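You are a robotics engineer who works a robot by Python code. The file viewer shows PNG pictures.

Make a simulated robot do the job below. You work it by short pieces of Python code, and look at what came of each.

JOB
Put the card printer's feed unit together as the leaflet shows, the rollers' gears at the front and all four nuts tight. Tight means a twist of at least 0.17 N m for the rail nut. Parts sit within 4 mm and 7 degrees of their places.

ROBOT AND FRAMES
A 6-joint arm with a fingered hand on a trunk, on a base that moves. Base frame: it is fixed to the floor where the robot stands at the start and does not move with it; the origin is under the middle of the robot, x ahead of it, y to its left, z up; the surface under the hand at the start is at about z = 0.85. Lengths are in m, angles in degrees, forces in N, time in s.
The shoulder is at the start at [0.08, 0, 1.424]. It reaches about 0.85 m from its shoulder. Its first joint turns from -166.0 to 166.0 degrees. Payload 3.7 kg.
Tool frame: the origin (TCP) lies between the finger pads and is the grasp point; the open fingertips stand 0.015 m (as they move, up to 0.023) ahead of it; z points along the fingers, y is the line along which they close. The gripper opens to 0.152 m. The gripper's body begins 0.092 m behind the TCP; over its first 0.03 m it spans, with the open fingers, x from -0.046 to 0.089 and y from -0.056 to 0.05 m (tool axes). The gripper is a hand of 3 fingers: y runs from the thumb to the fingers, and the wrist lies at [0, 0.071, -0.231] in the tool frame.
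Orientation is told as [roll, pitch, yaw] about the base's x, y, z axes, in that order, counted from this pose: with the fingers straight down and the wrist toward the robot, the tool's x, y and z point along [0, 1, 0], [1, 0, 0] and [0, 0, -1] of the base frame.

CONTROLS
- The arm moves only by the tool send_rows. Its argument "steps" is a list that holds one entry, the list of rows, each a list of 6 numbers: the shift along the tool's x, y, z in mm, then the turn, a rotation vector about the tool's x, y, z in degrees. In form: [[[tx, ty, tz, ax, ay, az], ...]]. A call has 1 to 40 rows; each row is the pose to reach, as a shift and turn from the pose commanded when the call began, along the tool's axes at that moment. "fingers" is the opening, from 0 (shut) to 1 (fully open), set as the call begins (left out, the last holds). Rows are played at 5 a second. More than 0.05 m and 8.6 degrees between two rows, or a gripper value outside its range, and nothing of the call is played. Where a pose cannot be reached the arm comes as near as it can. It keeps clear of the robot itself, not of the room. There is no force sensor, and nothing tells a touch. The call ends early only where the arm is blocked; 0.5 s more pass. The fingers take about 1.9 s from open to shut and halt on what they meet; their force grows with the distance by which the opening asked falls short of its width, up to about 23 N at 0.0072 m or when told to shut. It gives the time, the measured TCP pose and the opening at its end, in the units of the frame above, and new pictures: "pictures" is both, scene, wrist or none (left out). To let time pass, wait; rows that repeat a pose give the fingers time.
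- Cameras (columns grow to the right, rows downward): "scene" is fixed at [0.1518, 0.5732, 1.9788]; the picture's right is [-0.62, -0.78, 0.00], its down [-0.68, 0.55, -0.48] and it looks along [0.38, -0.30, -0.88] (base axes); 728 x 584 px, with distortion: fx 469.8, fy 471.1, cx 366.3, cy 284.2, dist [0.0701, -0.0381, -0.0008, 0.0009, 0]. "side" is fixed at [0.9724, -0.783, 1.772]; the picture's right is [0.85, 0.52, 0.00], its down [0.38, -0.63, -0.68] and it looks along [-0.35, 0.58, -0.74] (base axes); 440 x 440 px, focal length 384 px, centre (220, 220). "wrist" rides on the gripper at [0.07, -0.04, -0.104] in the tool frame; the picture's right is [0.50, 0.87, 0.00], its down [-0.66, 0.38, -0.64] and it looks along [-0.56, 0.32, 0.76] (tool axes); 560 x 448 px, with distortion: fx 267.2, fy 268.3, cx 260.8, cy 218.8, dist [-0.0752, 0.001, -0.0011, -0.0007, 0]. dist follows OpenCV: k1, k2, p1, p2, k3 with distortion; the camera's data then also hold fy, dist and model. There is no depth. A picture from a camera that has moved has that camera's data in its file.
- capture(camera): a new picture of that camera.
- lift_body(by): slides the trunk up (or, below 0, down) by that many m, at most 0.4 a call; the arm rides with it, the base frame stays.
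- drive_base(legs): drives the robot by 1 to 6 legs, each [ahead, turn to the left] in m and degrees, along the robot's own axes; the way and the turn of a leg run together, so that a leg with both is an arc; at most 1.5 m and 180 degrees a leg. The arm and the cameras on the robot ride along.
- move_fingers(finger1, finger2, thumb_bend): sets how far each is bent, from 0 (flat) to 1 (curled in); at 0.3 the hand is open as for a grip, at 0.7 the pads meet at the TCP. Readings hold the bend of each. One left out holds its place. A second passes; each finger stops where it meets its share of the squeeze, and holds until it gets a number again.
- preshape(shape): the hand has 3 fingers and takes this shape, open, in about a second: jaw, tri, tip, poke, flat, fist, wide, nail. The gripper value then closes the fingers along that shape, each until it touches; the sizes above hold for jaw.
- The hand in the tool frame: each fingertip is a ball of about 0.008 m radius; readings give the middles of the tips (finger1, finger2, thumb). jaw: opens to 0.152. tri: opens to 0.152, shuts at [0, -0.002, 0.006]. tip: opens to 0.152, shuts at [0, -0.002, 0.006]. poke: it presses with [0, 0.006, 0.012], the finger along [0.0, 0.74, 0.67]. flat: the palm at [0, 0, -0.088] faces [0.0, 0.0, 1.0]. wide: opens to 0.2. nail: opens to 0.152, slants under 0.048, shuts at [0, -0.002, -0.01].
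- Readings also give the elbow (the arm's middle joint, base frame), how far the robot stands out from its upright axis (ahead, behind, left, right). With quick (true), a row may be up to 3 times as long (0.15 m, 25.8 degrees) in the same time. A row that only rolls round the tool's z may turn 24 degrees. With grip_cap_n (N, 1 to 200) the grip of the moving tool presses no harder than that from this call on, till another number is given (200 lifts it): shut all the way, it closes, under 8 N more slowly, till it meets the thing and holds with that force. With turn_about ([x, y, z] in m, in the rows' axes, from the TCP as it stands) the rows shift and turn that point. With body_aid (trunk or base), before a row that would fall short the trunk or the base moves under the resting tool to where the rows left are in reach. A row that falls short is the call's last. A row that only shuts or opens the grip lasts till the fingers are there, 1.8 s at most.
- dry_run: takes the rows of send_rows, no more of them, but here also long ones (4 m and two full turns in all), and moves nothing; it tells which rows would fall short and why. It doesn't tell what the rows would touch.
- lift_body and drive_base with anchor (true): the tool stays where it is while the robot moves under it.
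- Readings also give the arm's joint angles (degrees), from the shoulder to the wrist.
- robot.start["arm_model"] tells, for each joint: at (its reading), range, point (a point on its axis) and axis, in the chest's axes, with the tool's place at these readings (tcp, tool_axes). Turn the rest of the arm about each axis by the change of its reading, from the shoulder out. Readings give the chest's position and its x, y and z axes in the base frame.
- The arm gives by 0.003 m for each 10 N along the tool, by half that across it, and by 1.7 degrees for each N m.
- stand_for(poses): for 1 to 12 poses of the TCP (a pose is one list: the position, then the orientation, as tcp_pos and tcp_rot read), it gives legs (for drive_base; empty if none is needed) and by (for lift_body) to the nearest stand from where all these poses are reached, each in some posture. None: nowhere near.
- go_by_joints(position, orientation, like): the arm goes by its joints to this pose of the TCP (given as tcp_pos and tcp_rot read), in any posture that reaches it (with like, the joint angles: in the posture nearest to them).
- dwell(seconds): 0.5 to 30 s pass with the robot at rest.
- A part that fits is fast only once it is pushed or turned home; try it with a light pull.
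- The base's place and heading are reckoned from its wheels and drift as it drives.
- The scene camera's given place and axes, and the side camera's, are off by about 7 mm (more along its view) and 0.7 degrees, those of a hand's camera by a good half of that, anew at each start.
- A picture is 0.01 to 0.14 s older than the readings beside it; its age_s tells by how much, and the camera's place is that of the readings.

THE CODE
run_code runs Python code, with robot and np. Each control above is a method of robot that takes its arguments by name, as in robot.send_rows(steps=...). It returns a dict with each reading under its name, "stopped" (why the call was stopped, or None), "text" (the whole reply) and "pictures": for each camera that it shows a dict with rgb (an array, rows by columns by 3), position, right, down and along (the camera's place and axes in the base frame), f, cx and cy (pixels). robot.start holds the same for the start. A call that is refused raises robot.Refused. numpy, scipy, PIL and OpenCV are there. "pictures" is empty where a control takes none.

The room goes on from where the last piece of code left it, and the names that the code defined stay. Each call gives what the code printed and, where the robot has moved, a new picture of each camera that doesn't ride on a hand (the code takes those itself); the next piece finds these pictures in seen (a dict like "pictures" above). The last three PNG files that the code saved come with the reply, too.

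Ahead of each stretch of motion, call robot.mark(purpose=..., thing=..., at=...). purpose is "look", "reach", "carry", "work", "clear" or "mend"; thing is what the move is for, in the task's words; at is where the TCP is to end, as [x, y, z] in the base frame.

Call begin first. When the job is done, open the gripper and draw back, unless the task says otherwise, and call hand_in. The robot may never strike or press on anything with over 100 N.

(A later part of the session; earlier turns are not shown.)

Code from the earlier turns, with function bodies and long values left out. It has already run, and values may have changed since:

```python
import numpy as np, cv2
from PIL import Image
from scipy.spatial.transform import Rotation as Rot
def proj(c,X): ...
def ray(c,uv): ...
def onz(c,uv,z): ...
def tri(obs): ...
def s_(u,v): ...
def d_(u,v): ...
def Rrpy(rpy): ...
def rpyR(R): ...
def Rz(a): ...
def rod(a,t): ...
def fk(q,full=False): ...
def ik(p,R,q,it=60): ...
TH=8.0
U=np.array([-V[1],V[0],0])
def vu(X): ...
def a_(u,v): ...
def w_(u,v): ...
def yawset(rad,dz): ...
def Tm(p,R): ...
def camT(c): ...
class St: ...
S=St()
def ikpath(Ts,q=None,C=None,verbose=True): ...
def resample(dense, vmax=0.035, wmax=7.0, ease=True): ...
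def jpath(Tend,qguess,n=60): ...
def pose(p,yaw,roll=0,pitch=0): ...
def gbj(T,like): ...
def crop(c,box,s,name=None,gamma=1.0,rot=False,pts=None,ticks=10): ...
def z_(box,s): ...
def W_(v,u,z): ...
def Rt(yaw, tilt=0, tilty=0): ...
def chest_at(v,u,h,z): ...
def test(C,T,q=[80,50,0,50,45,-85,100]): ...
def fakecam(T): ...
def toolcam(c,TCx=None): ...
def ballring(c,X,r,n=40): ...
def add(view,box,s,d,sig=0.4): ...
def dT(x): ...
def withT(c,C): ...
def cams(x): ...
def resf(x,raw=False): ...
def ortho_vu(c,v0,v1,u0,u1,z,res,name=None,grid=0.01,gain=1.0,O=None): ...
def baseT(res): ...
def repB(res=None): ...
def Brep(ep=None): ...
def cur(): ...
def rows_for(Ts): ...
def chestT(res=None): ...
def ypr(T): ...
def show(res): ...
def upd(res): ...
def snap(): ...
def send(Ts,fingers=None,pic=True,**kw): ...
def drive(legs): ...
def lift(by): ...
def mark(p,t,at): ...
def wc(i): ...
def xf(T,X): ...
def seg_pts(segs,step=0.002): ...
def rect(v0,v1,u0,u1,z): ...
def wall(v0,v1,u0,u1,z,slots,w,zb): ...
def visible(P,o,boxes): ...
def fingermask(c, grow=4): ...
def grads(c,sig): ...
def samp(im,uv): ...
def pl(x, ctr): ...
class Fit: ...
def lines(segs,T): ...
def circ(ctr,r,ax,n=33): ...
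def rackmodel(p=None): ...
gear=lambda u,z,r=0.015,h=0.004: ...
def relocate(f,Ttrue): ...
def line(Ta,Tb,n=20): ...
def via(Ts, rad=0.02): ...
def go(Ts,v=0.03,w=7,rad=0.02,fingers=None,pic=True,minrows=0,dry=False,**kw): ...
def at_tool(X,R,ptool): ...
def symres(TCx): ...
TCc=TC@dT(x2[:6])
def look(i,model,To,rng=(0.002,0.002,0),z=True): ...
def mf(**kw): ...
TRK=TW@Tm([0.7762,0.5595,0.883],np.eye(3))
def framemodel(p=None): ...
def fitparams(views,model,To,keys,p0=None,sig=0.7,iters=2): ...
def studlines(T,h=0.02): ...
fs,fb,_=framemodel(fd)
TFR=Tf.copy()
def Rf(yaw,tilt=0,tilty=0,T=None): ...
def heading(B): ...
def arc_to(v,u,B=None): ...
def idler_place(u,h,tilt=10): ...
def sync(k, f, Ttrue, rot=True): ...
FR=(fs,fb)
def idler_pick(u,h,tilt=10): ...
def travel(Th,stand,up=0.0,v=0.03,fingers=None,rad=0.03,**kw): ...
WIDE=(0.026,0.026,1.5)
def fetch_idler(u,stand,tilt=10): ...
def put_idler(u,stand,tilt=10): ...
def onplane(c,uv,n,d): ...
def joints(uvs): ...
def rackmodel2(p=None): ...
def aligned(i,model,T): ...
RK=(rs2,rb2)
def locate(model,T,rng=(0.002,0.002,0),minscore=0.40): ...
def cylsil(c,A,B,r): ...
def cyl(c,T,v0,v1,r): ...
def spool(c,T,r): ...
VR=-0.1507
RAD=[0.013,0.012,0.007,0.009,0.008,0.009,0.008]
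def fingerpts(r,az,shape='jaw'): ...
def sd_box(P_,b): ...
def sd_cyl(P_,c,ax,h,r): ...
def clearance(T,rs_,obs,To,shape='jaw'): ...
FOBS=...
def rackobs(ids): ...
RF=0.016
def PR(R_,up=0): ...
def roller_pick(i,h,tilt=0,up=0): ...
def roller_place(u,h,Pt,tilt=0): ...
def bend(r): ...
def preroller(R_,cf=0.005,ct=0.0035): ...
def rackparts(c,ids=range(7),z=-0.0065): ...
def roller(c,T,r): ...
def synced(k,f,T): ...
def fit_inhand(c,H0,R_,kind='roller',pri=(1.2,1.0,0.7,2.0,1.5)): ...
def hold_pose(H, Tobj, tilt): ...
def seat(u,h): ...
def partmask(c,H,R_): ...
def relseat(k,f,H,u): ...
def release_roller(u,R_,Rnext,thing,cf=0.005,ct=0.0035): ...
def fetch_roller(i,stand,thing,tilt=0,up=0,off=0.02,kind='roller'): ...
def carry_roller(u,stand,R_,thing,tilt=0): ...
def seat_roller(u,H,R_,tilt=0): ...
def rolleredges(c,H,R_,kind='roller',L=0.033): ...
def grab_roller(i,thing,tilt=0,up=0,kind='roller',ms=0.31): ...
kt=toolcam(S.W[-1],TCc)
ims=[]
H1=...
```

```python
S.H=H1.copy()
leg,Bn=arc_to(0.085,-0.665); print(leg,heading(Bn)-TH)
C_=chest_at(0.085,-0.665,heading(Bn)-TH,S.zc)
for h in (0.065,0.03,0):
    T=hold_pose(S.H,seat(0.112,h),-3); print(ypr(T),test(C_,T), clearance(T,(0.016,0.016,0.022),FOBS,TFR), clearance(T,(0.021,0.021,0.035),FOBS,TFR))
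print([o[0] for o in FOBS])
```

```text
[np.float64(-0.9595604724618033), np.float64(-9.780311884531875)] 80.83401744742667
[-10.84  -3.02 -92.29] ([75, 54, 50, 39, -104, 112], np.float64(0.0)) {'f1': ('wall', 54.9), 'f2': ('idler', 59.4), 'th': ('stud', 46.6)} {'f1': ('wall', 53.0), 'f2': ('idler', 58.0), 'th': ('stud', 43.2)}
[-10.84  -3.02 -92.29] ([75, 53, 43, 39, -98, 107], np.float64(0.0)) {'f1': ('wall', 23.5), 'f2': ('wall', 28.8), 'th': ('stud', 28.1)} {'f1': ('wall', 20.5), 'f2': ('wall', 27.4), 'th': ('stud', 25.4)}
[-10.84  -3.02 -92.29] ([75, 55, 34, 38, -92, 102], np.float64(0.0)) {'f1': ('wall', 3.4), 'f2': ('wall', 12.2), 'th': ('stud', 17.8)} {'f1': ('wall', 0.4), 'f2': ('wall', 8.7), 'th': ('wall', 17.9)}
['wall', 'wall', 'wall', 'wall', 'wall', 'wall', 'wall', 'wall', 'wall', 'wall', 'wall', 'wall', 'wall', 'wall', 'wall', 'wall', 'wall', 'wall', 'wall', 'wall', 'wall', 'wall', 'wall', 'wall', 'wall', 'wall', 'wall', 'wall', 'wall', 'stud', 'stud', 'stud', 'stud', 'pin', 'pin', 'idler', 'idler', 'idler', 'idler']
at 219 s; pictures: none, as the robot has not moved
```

```python
def carry_roller(u,stand,R_,thing,tilt=0,ms=0.33):
    mark('carry',thing,hold_pose(S.H,seat(u,0),tilt)[:3,3])
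    travel(hold_pose(S.H,seat(u,0.065),tilt),stand,up=0.045,v=0.025)
    S.H=fit_inhand(S.W[-1],S.H,R_,pri=(1.5,1.2,1.2,4,2)); partmask(S.W[-1],S.H,R_)
    k,f=locate(FR,TFR,WIDE,minscore=ms); k2=synced(k,f,TFR)
    crop(k2,(100,0,420,300),3,'b.png',1.6,pts=lines(fs,TFR)+roller(k2,k2['Tw']@S.H,R_))
carry_roller(0.112,(0.11,-0.665),0.0087,'blue roller',tilt=-3)
```

```text
leg [-0.957 -6.794] heading 83.8
ik worst 0.0000 min [  75.   37.   60.   34. -108.  116.] max [  78.   49.   78.   40. -100.  118.] end [  78.   49.   60.   40. -108.  116.]
t 220.3 stop None open 0.0175 bend [0.66, 0.66, 0.67] q [78.1, 48.3, 0.0, 61.2, 40.5, -108.3, 115.9] trunk [-0.707, 0.133]
t 225.1 stop None open 0.0175 bend [0.66, 0.66, 0.67] q [78.1, 48.3, 0.0, 61.2, 40.5, -108.1, 115.8] trunk [-0.707, 0.133]
base [ 0.1159 -0.6588  0.    ] 83.92 [0.1973, -0.6105, 92.9]
pic 83 cmd [ 0.6187 -0.465   0.9703] [-10.84  -3.02 -92.19] | cam [1.1, 1.1, -0.1] [-0.18, -0.09, -0.1] fk [1.0, -0.0, -0.1] [-0.39, -0.14, -0.16] tcp [-0.0, -0.2, -0.2]
in hand: dv,du,dz mm [0.32 0.11 0.03] pitch,yaw [-0.22  0.32] score 0.414
fit 0.384 median 0.19 dv,du mm [5.9 5.6] yaw 0.25 dz [0.7] n [570]
base [ 0.1095 -0.662   0.    ] 83.67 object seen higher by mm 0.7
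sync shift mm [ 0.7  0.3 -0.8] [-0.28 -0.11 -0.13]
at 225 s; pictures: scene, side, b.png
```

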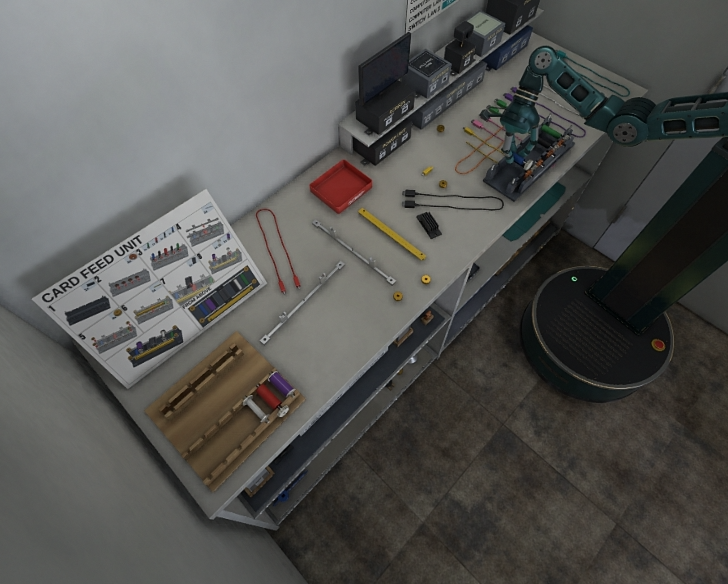

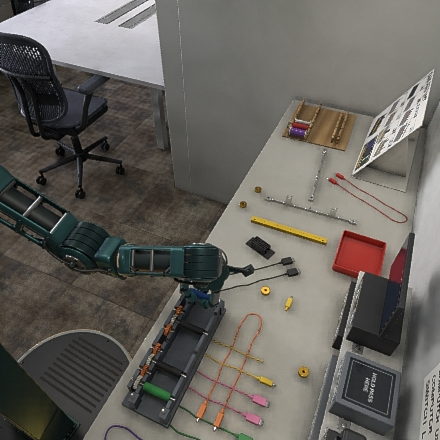

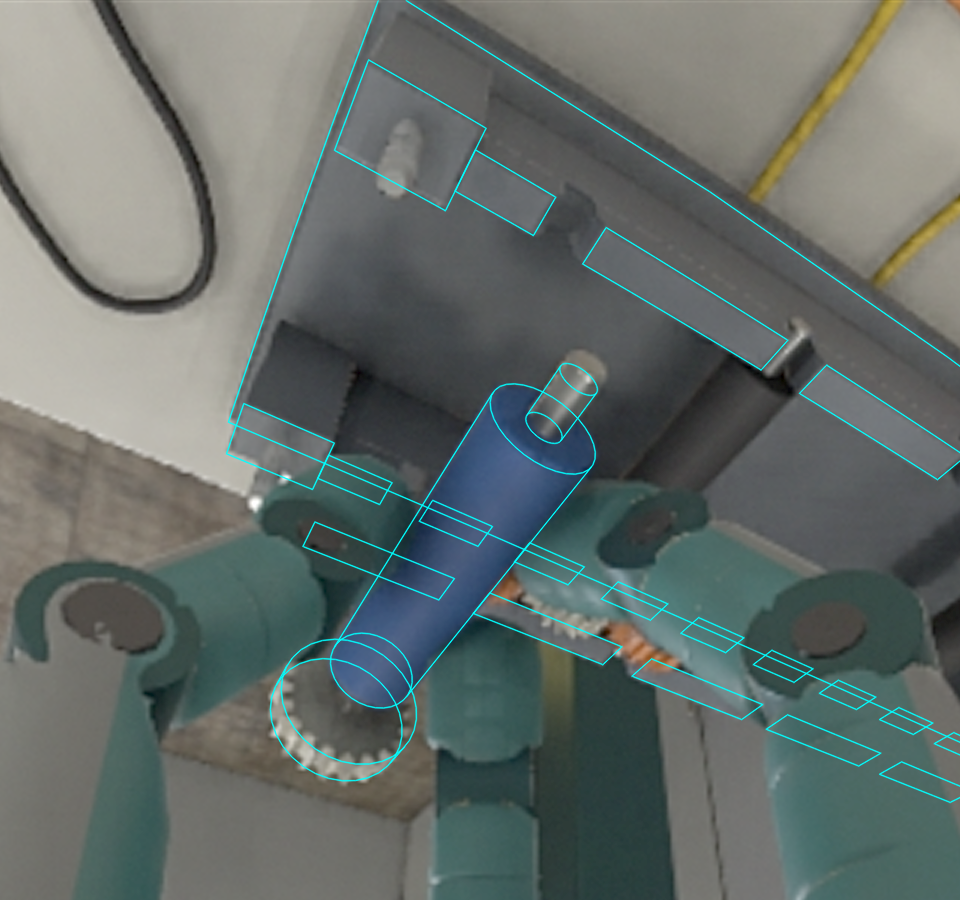

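```python
def seat_roller(u,H,R_,tilt=0,ms=0.31,hend=0.0008):
    h0=R_+0.0065+0.007 if R_>0.011 else 0.0235
    go([hold_pose(H,seat(u,0.042),tilt),hold_pose(H,seat(u,h0),tilt)],v=0.016)
    partmask(S.W[-1],H,R_); k,f=locate(FR,TFR,minscore=ms); relseat(k,f,H,u); k2=synced(k,f,TFR)
    a=crop(k2,(160,70,380,290),4,None,1.6,pts=roller(k2,k2['Tw']@H,R_)+lines(fs,TFR))
    go([hold_pose(H,seat(u,hend),tilt)],v=0.005)
    H3=fit_inhand(S.W[-1],H,R_); partmask(S.W[-1],H3,R_); k,f=look(-1,FR,TFR); e=relseat(k,f,H3,u); k2=synced(k,f,TFR)
    b=crop(k2,(160,70,380,290),4,None,1.6,pts=roller(k2,seat(u,0),R_))
    Image.fromarray(np.hstack([a,b])).save('a.png'); return e
seat_roller(0.112,S.H,0.0087,tilt=-3)
```

```text
ik worst 0.0000 min [  78.   47.   54.   39. -107.  111.] max [  78.   48.   60.   40. -102.  115.] end [  78.   47.   54.   39. -102.  111.]
t 226.8 stop None open 0.0175 bend [0.66, 0.66, 0.67] q [78.4, 47.4, 0.0, 54.0, 39.2, -102.7, 110.6] trunk [-0.707, 0.133]
pic 84 cmd [ 0.6128 -0.4722  0.9287] [-11.07  -3.03 -92.59] | cam [0.2, 0.4, 1.3] [0.07, -0.02, 0.06] fk [-0.4, 0.4, 0.5] [0.1, 0.02, 0.1] tcp [0.3, -0.6, 1.5]
fit 0.355 median 0.232 dv,du mm [-0.5 -0.8] yaw -0.16 dz [-0.2] n [555]
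base [ 0.1102 -0.6627  0.    ] 83.83 object seen higher by mm -0.2
sync shift mm [-0.1  0.3  0.8] [ 0.09 -0.    0.08]
axle far [-0.1  0.8 24.2] near [-0.1  0.5 24.4]
ik worst 0.0000 min [  78.   47.   50.   39. -102.  108.] max [ 78.  47.  54.  39. -99. 110.] end [ 78.  47.  50.  39. -99. 108.]
t 228.3 stop None open 0.0173 bend [0.66, 0.66, 0.67] q [78.5, 47.1, 0.0, 49.6, 38.6, -98.8, 107.8] trunk [-0.707, 0.133]
pic 85 cmd [ 0.6128 -0.4722  0.906 ] [-11.07  -3.03 -92.59] | cam [-0.4, -1.8, -0.5] [0.04, 0.06, -0.16] fk [-0.4, -0.0, 0.1] [0.04, 0.03, -0.15] tcp [0.1, -0.9, 0.1]
in hand: dv,du,dz mm [0.35 0.08 0.04] pitch,yaw [-0.81  0.77] score 0.399
fit 0.364 median 0.233 dv,du mm [ 0.9 -0.5] yaw -0.03 dz [0.3] n [476]
axle far [0.  0.6 1. ] near [ 0.1 -0.2 -0.1]
at 228 s; pictures: scene, side, a.png
```

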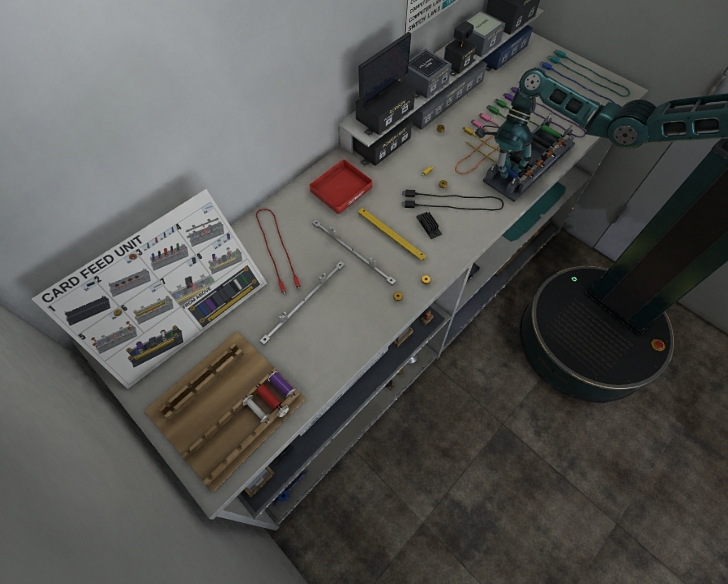

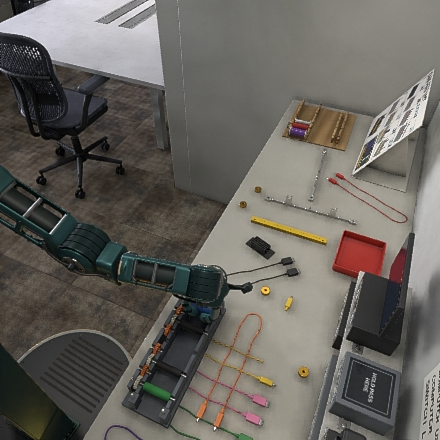

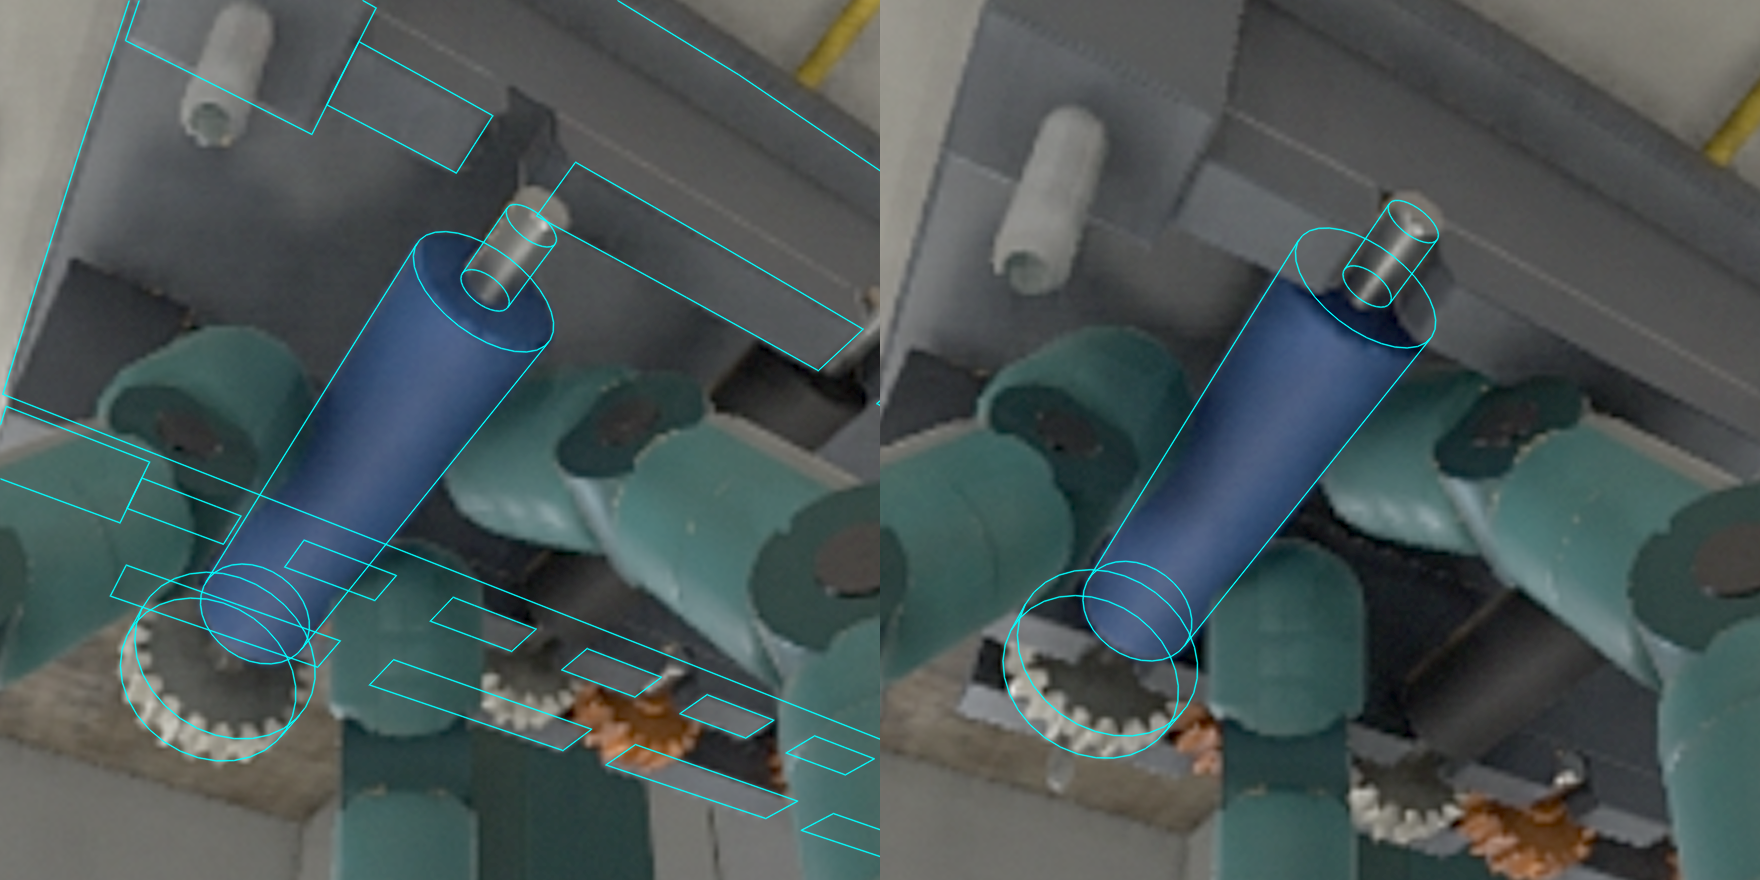

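```python
upR=0.004; sR=np.sqrt(0.020**2-upR**2)
ct=(2*sR-RF/2+0.0025)-(2*0.020-RF/2)
release_roller(0.112,0.0087,0.012,'blue roller',cf=0.003,ct=ct)
print(S.last['fingertips'],2*sR-RF/2+0.0025)
```

```text
t 229.5 stop None open 0.0394 bend [0.64, 0.64, 0.56] q [78.5, 47.1, 0.0, 49.9, 38.5, -98.8, 108.0] trunk [-0.707, 0.133]
[[0.0156, 0.0087, 0.0083], [-0.0151, 0.0095, 0.0088], [0.0009, -0.043, 0.0102]]
ik worst 0.0000 min [  78.   47.   51.   39. -106.  108.] max [  78.   48.   58.   40. -100.  114.] end [  78.   48.   58.   40. -106.  114.]
t 230.8 stop None open 0.0329 bend [0.64, 0.64, 0.56] q [78.5, 47.7, 0.0, 58.0, 39.8, -105.7, 113.7] trunk [-0.707, 0.133]
pic 86 cmd [ 0.6128 -0.4722  0.951 ] [-11.07  -3.03 -92.59] | cam [-0.7, -1.6, -1.4] [0.17, 0.09, -0.18] fk [-0.5, 0.2, -0.7] [0.02, 0.06, -0.27] tcp [-0.9, -0.1, 0.5]
fit 0.387 median 0.235 dv,du mm [ 1.1 -0.8] yaw 0.11 dz [0.5] n [606]
[[0.0173, 0.0092, 0.0062], [-0.0165, 0.0101, 0.0073], [0.0005, -0.0341, 0.0061]] 0.033691835884530855
at 231 s; pictures: scene, side, b.png
```

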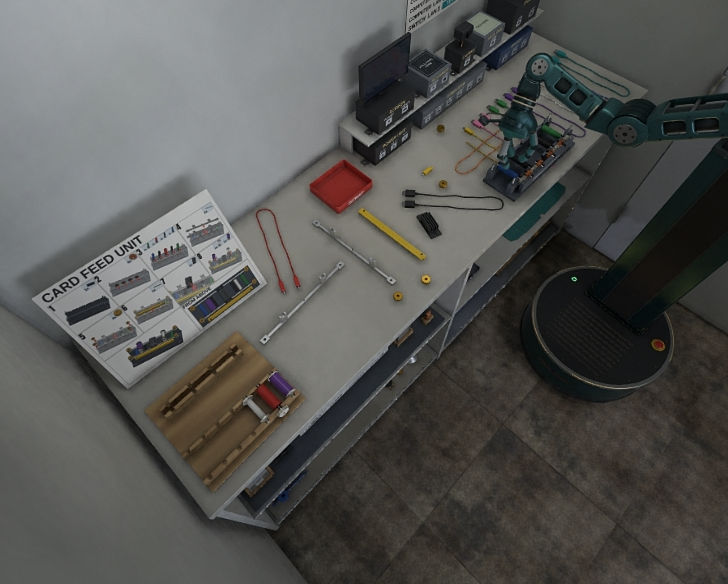

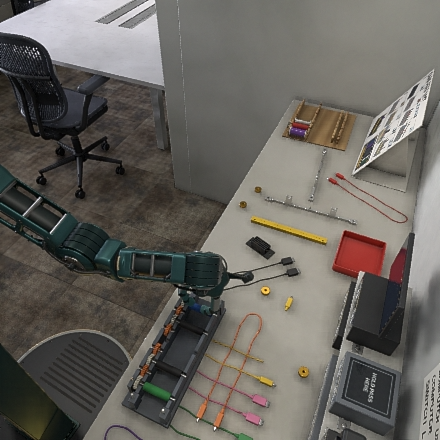

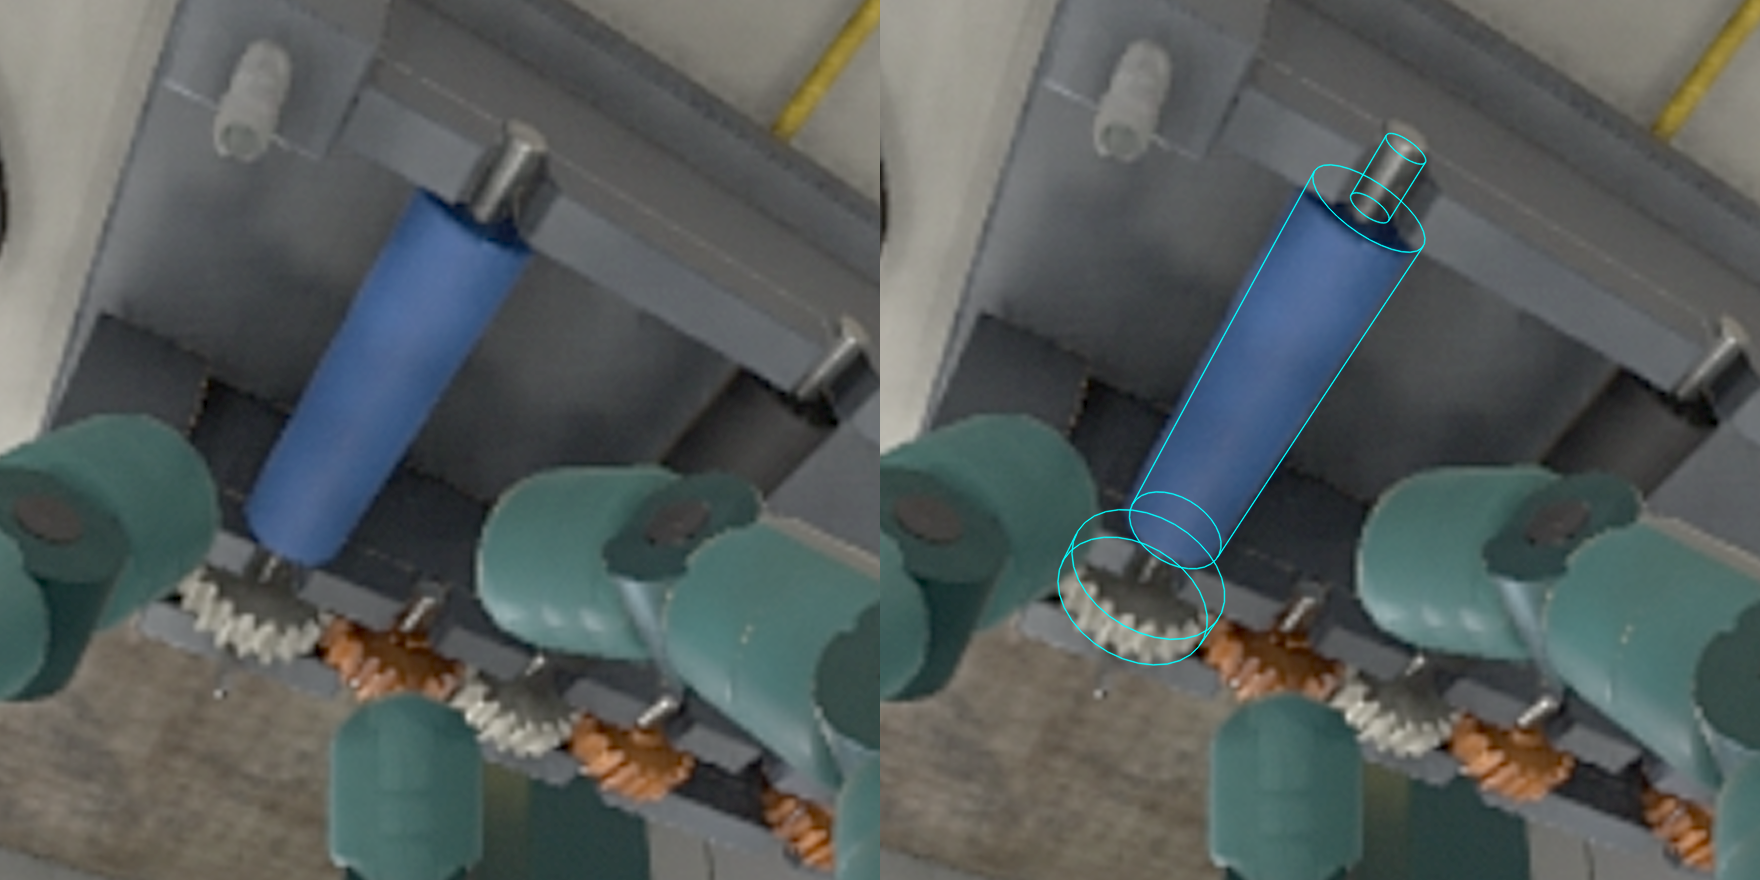

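```python
i=1;tilt=-8;up=upR
mark('reach','red roller',roller_pick(i,0,tilt,up)[:3,3])
Th=roller_pick(i,0.075,tilt,up); Th[:3,3]-=0.01*U
travel(Th,(0.16,0.21),up=0.015)
locate(RK,TRK,WIDE,minscore=0.3)
go([roller_pick(i,0.045,tilt,up),roller_pick(i,0.022,tilt,up)],v=0.02)
k,f=locate(RK,TRK,minscore=0.3); k2=synced(k,f,TRK)
Image.fromarray(np.hstack([crop(k2,(150,60,390,300),4,None,1.6),crop(k2,(150,60,390,300),4,None,1.6,pts=rackparts(k2,[0,1,2])+lines(RK[0],TRK))])).save('a.png')
```

```text
leg [0.875 5.811] heading 89.6
ik worst 0.0000 min [  74.   38.   60.   32. -108.  115.] max [  78.   48.   82.   40. -107.  119.] end [  74.   38.   82.   32. -107.  119.]
t 232.1 stop None open 0.0326 bend [0.64, 0.64, 0.56] q [74.0, 38.2, 0.0, 82.0, 32.4, -107.5, 119.3] trunk [-0.707, 0.133]
t 236.5 stop None open 0.0326 bend [0.64, 0.64, 0.56] q [74.0, 38.4, 0.0, 81.8, 32.4, -107.5, 119.3] trunk [-0.707, 0.133]
base [0.1677 0.2134 0.    ] 89.74 [0.1229, 0.2642, 98.5]
pic 87 cmd [0.6328 0.4642 0.9632] [  0.    -8.   -89.91] | cam [-1.6, 0.2, 0.6] [0.14, 0.06, -0.07] fk [-1.3, -0.6, 1.1] [-0.03, -0.09, -0.18] tcp [-0.8, -0.4, 0.4]
fit 0.336 median 0.168 dv,du mm [3.6 6. ] yaw 0.58 dz [-0.1] n [391]
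base [0.1611 0.2122 0.    ] 89.15 object seen higher by mm -0.1
sync shift mm [-0.9 -0.1  0.6] [ 0.05 -0.02 -0.12]
ik worst 0.0000 min [  72.   35.   75.   31. -106.  115.] max [ 73.  38.  81.  32. -99. 119.] end [ 72.  35.  75.  31. -99. 115.]
t 238.3 stop None open 0.0326 bend [0.64, 0.64, 0.56] q [72.2, 35.4, 0.0, 75.1, 31.0, -98.6, 115.1] trunk [-0.707, 0.133]
pic 88 cmd [0.6255 0.4699 0.9102] [  0.  -8. -90.] | cam [-1.1, -1.1, -1.2] [0.11, -0.11, -0.18] fk [2.1, 0.4, -0.6] [-0.02, -0.2, -0.13] tcp [0.8, -0.5, 0.1]
fit 0.383 median 0.26 dv,du mm [1.  0.8] yaw -0.17 dz [-0.4] n [276]
base [0.161  0.2099 0.    ] 89.32 object seen higher by mm -0.4
sync shift mm [ 0.3 -0.2 -0.2] [ 0.04 -0.15 -0.15]
at 238 s; pictures: scene, side, a.png
```

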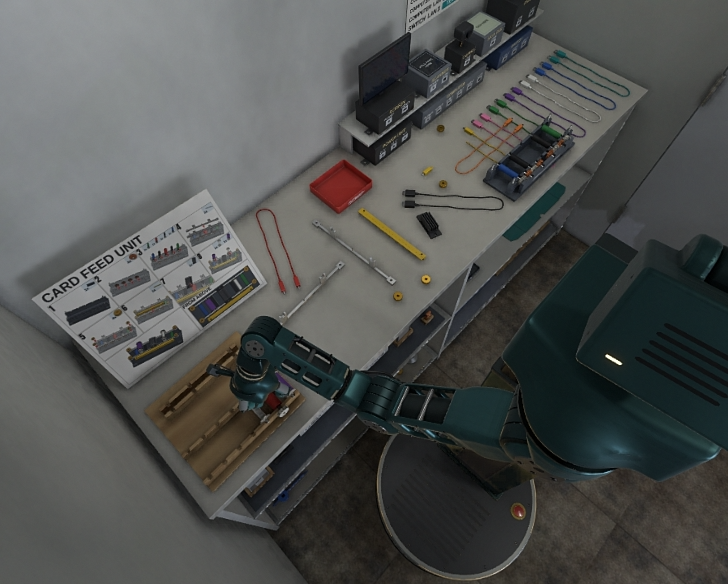

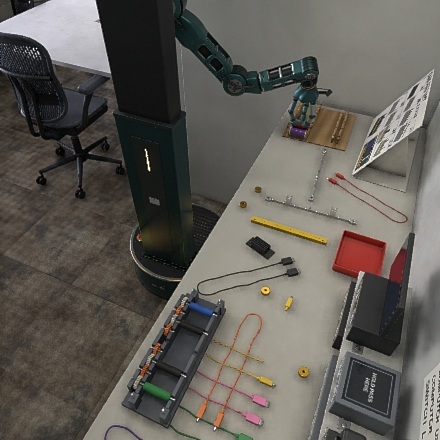

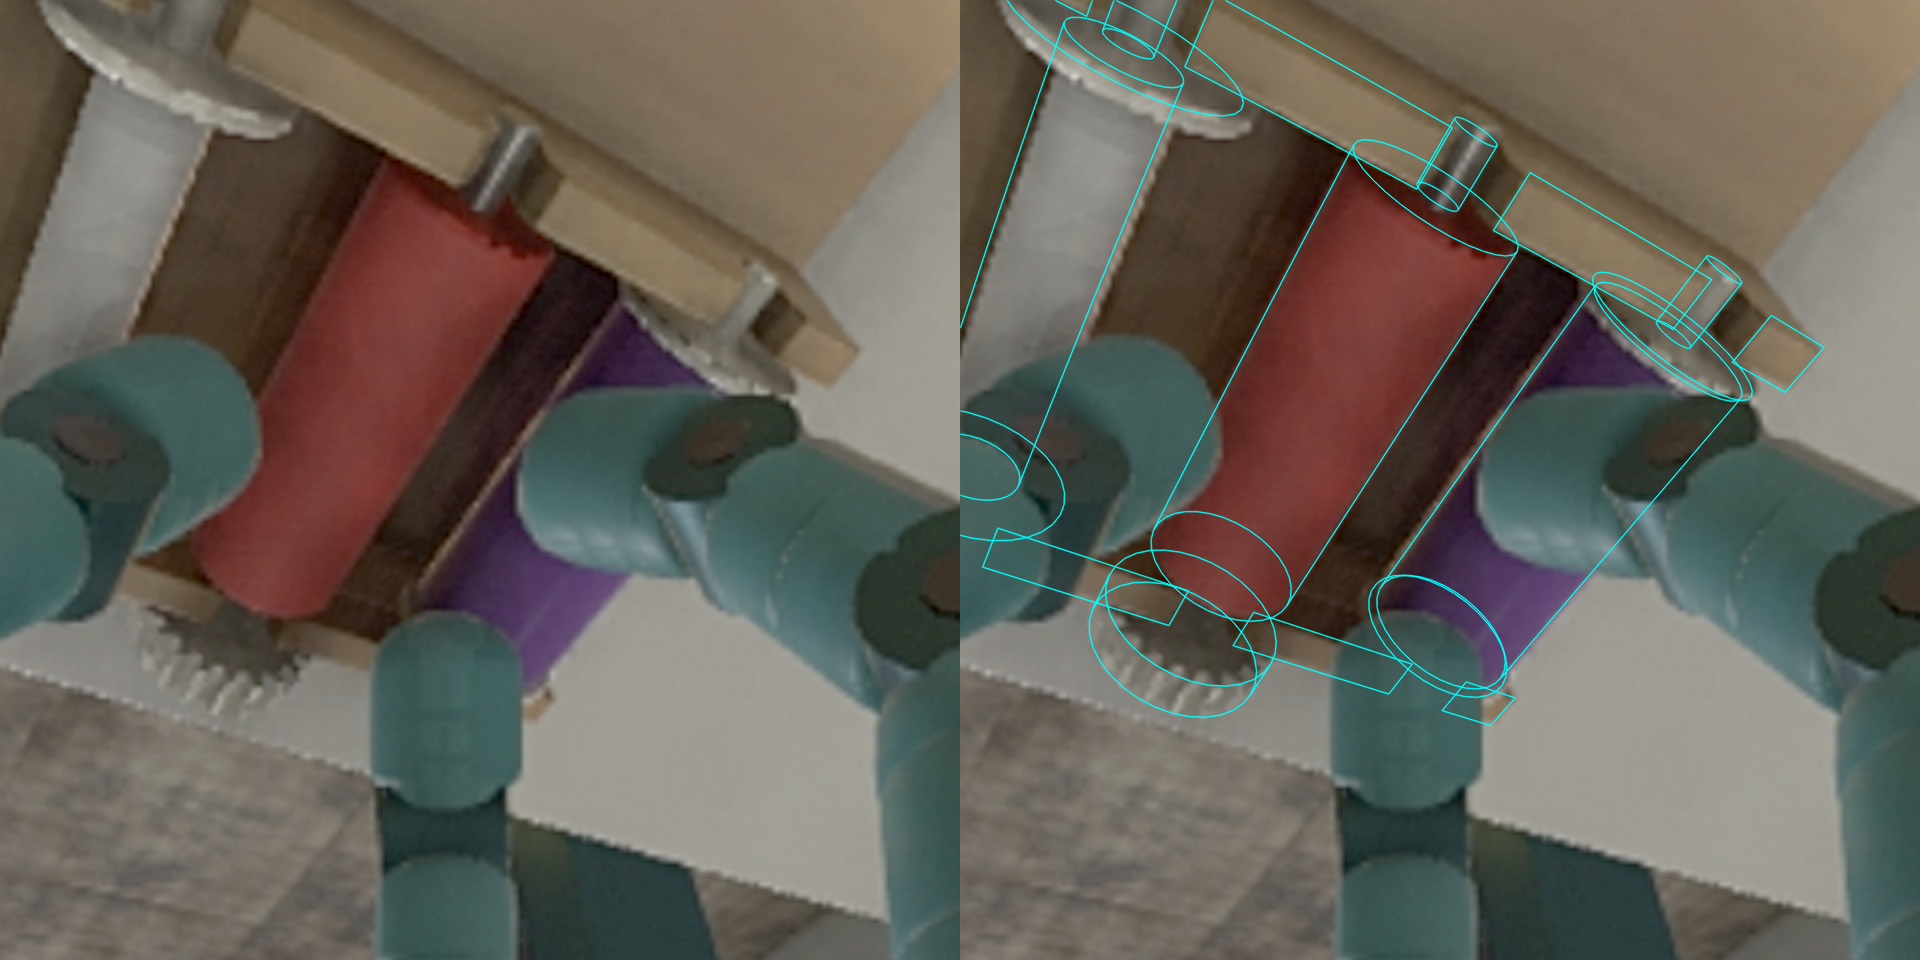

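```python
go([roller_pick(i,0,tilt,up)],v=0.007)
k,f=look(-1,RK,TRK); k2=synced(k,f,TRK); Tr=TRK@Tm([VR,(i-3)*0.04+0.0005,-0.0065],np.eye(3))
e=xf(np.linalg.inv(Tr)@k2['Tw'],PR(RAD[i],up)); print('grip point rel axis',np.round(e*1e3,1))
print('tips rel roller',np.round(xf(np.linalg.inv(Tr)@k2['Tw'],k['tips'])*1e3,1).tolist())
Image.fromarray(np.hstack([crop(k2,(150,60,390,300),4,None,1.6),crop(k2,(150,60,390,300),4,None,1.6,pts=rackparts(k2,[0,1,2])+lines(RK[0],TRK))])).save('a.png')
```

```text
ik worst 0.0000 min [ 72.  35.  71.  31. -98. 113.] max [ 72.  35.  75.  31. -95. 115.] end [ 72.  35.  71.  31. -95. 113.]
t 239.8 stop None open 0.032 bend [0.64, 0.64, 0.56] q [72.2, 34.8, 0.0, 71.5, 30.8, -95.0, 112.9] trunk [-0.707, 0.133]
pic 89 cmd [0.6255 0.4699 0.8882] [ -0.  -8. -90.] | cam [-0.4, -0.4, -0.2] [0.02, -0.12, 0.08] fk [1.7, 0.5, 0.1] [-0.02, -0.25, 0.08] tcp [1.3, -0.7, 1.2]
fit 0.396 median 0.234 dv,du mm [0.  0.4] yaw -0.04 dz [-0.1] n [224]
grip point rel axis [-0.1  0.1  0.1]
tips rel roller [[17.3, -20.0, 6.9], [-17.2, -20.5, 7.8], [-0.3, 23.0, 1.3]]
at 240 s; pictures: scene, side, a.png
```

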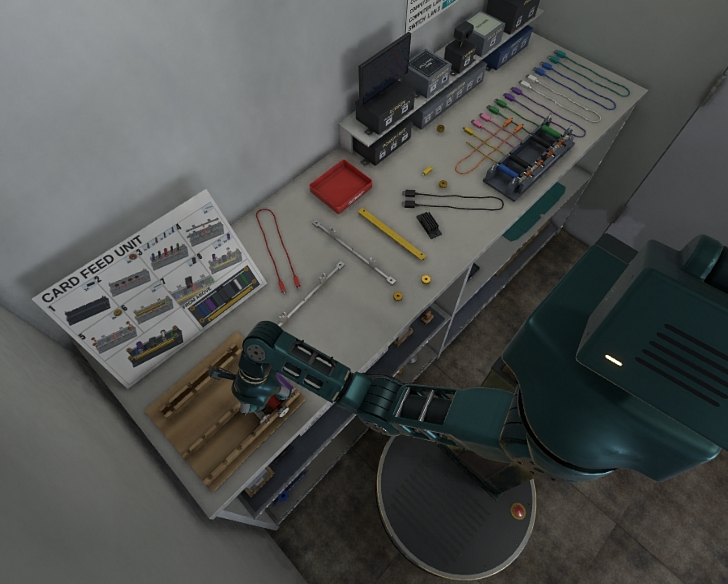

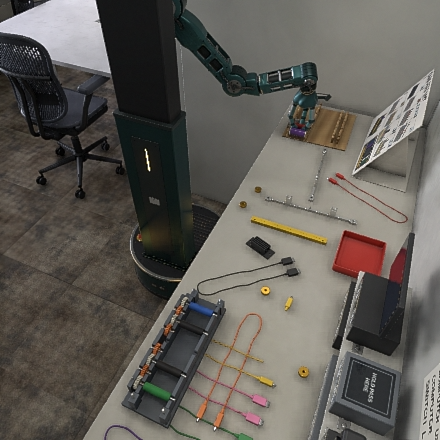

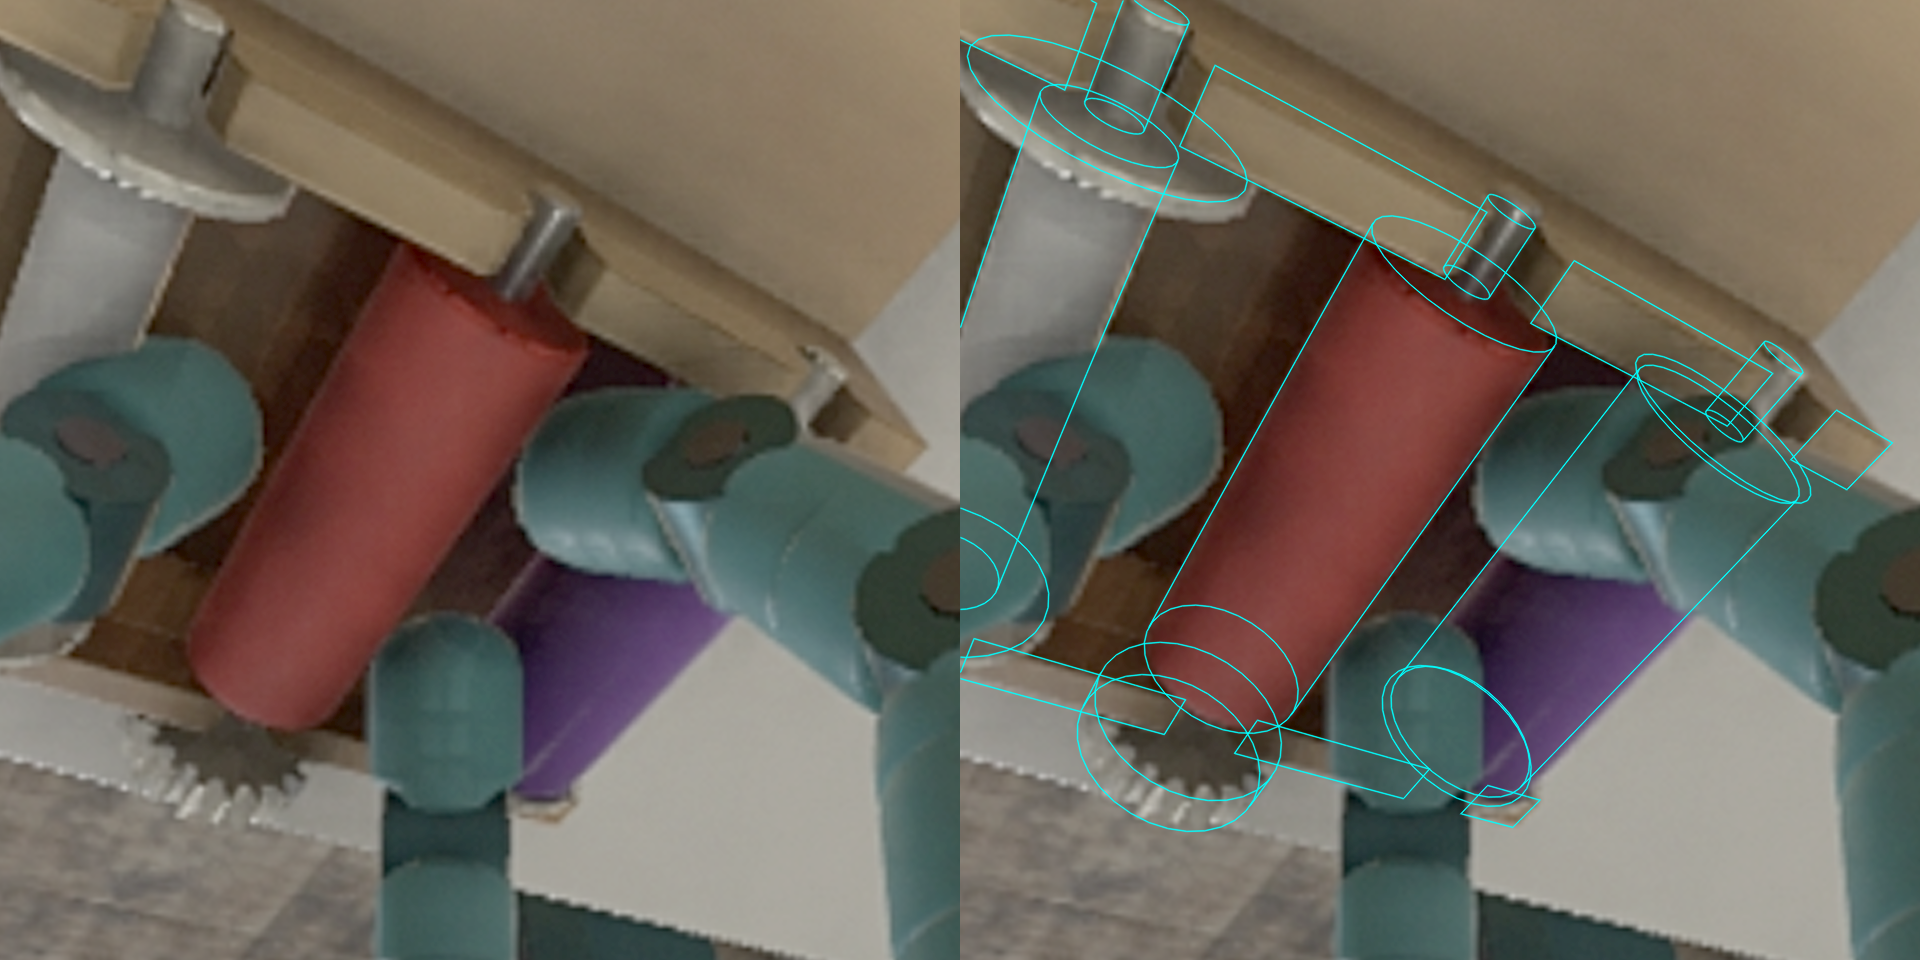

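```python
def fit_inhand2(c,H0,R_,kind='roller',pitches=(-12,-6,0,6,12)):
    import io,contextlib,re
    best=None
    for p0 in pitches:
        b=io.StringIO()
        with contextlib.redirect_stdout(b): H1=fit_inhand(c,H0@Tm([0,0,0],Rot.from_euler('y',p0,degrees=True).as_matrix()),R_,kind,pri=(2,1.5,2,6,3))
        sc=float(b.getvalue().split()[-1])
        if best is None or sc>best[0]: best=(sc,H1)
    D=np.linalg.inv(H0)@best[1]; print('in hand',best[0],np.round(D[:3,3]*1e3,1),np.round(np.degrees(Rot.from_matrix(D[:3,:3]).as_rotvec()),1)); return best[1]
def close_lift(i,thing,kind='roller',b=(0.72,0.72,0.72)):
    Tr=TRK@Tm([VR,(i-3)*0.04+0.0005,-0.0065],np.eye(3))
    mf(finger1=b[0],finger2=b[1],thumb_bend=b[2])
    snap(); k,f=look(-1,RK,TRK); k2=synced(k,f,TRK)
    print('tips rel roller',np.round(xf(np.linalg.inv(Tr)@k2['Tw'],k['tips'])*1e3,1).tolist())
    a=crop(k2,(150,60,390,300),4,None,1.6,pts=rackparts(k2,[i]))
    S.Hin=np.linalg.inv(k2['Tw'])@Tr
    T=cur(); T[2,3]+=0.035; mark('carry',thing,T[:3,3]); go([T],v=0.009); print(S.last['fingertips'])
    S.H=fit_inhand2(S.W[-1],S.Hin,RAD[i]+0.0002,kind); kt=toolcam(S.W[-1],TCc)
    b=crop(kt,(150,60,390,300),4,None,1.6,pts=(roller if kind=='roller' else spool)(kt,S.H,RAD[i]))
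    Image.fromarray(np.hstack([a,b])).save('a.png')
close_lift(1,'red roller')
```

```text
t 240.9 stop None open 0.0236 bend [0.65, 0.66, 0.65] q [72.2, 34.9, 0.0, 71.6, 30.9, -95.2, 113.1] trunk [-0.707, 0.133]
[[0.0145, 0.0083, 0.0078], [-0.0127, 0.0079, 0.0084], [0.0001, -0.0281, 0.0127]]
pic 90 cmd [0.6255 0.4699 0.8882] [ -0.  -8. -90.] | cam [2.4, -0.1, 1.2] [0.1, -0.4, -0.03] fk [2.1, 0.6, 1.4] [0.08, -0.32, 0.04] tcp [1.2, -1.0, 2.8]
fit 0.397 median 0.215 dv,du mm [0.1 1. ] yaw -0.12 dz [-1.3] n [239]
tips rel roller [[14.3, -18.9, 7.2], [-12.9, -18.6, 6.6], [-0.2, 16.5, -2.4]]
ik worst 0.0000 min [  72.   35.   72.   31. -101.  113.] max [ 72.  36.  77.  31. -96. 116.] end [  72.   36.   77.   31. -101.  116.]
t 242.4 stop None open 0.0219 bend [0.66, 0.66, 0.65] q [72.0, 36.0, 0.0, 77.1, 30.9, -100.8, 116.4] trunk [-0.707, 0.133]
pic 91 cmd [0.6255 0.4699 0.9232] [ -0.  -8. -90.] | cam [1.0, 0.8, 0.3] [-0.05, 0.14, 0.11] fk [1.6, 1.5, 0.2] [-0.17, 0.07, 0.15] tcp [0.7, 0.3, 0.4]
[[0.0121, 0.007, 0.0085], [-0.0127, 0.0079, 0.0084], [0.0001, -0.0281, 0.0127]]
in hand 0.391 [-1.4 -1.8 -2.7] [-0.1 -0.8  1.2]
at 242 s; pictures: scene, side, a.png
```

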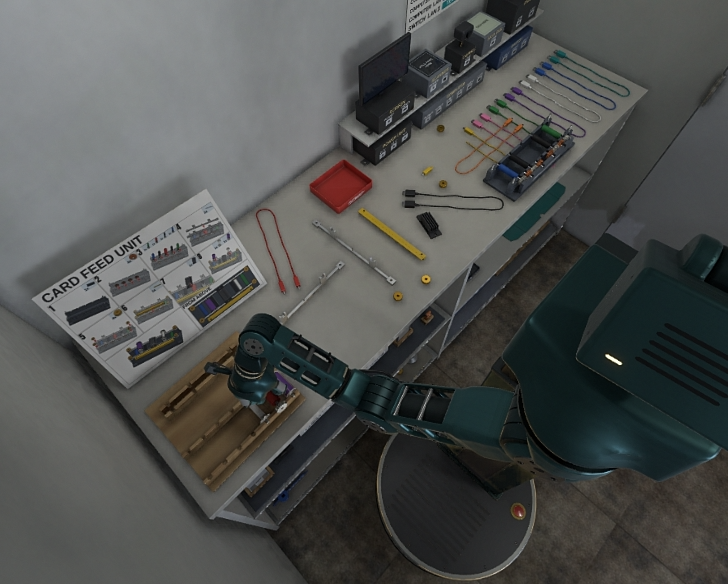

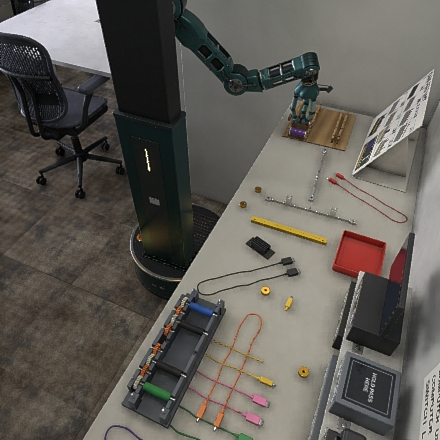

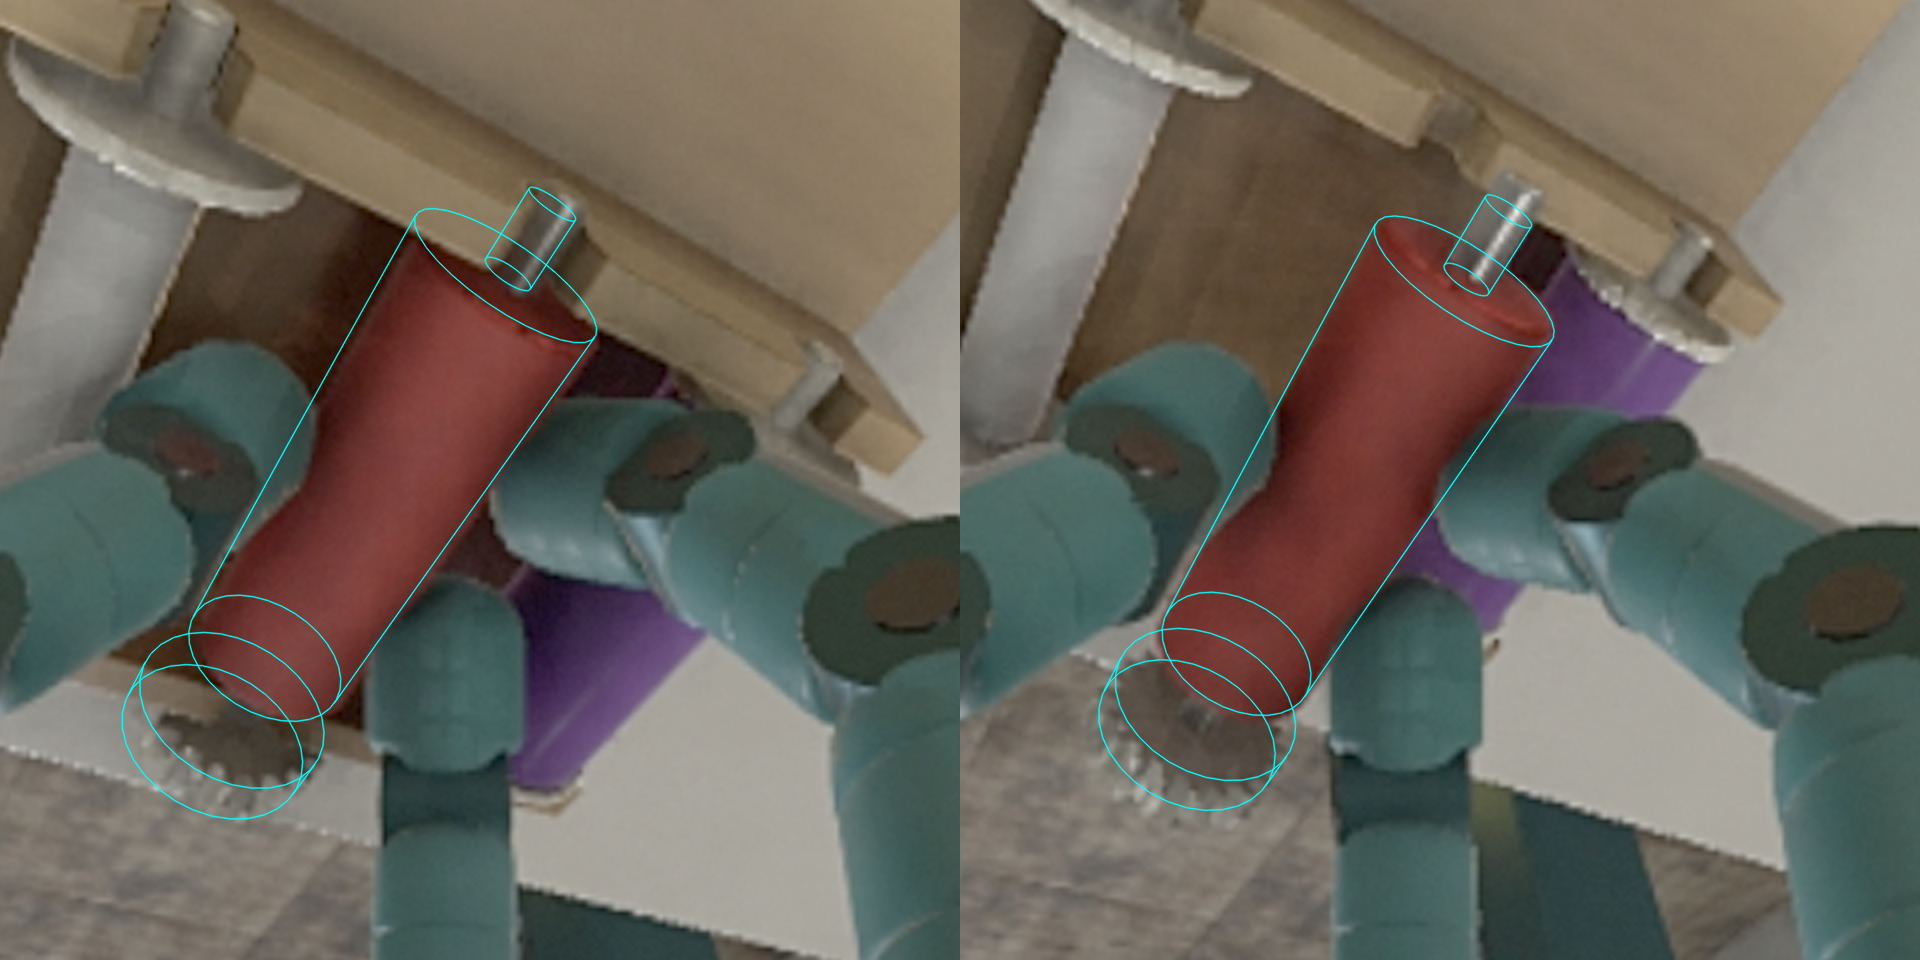

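```python
def silprofile(c,T,rs,v0=-0.025,v1=0.028):
    G=grads(c,0.7); out=[]
    o=xf(np.linalg.inv(T),c['position']); w=np.array([0,o[1],o[2]]);D=np.linalg.norm(w);w/=D;nn=np.cross([1,0,0],w)
    for sg in (-1,1):
        row=[]
        for r in rs:
            q=w*r*r/D+sg*nn*r*np.sqrt(1-(r/D)**2); P_=np.array([q+[v,0,0] for v in np.linspace(v0,v1,40)])
            uv=proj(c,xf(T,P_)); t=proj(c,xf(T,P_+[1e-3,0,0]))-uv; n=np.c_[-t[:,1],t[:,0]]/np.linalg.norm(t,axis=1)[:,None]
            row.append(np.median(np.sqrt(((samp(G[0],uv)*n[:,:1]+samp(G[1],uv)*n[:,1:])**2).sum(1))))
        out.append(rs[int(np.argmax(row))])
    return np.round(np.array(out)*1e3,2)
for j in (88,89):
    k,f=look(j,RK,TRK); k2=synced(k,f,TRK)
    for ii,rr in ((1,np.arange(0.009,0.014,0.0001)),(2,np.arange(0.005,0.009,0.0001)),(0,np.arange(0.011,0.0155,0.0001))):
        print(j,ii,silprofile(k2,TRK@Tm([VR,(ii-3)*0.04+0.0005,-0.0065],np.eye(3)),rr,-0.02,0.02))
for R_ in (0.011,0.0115):
    H1=fit_inhand2(S.W[-1],S.Hin,R_); print(np.round(xf(np.linalg.inv(H1),S.W[-1]['tips'])*1e3,1).tolist())
```

```text
fit 0.384 median 0.245 dv,du mm [0.2 0.1] yaw 0.02 dz [-0.] n [276]
88 1 [12.2 12.1]
88 2 [6.1 8.2]
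88 0 [14.2 13.8]
fit 0.396 median 0.234 dv,du mm [0.  0.4] yaw -0.04 dz [-0.1] n [224]
89 1 [12.2 12. ]
89 2 [7.  7.7]
89 0 [11.8 13.8]
in hand 0.415 [ 0.4 -0.5  0.6] [0.  1.3 0.6]
[[11.2, -17.3, 6.1], [-13.6, -18.0, 5.7], [-0.3, 17.0, -3.0]]
in hand 0.427 [-0.5 -1.  -0.7] [0.  1.  0.7]
[[12.1, -16.8, 7.3], [-12.8, -17.4, 7.1], [0.6, 17.5, -1.7]]
at 242 s; pictures: none, as the robot has not moved
```

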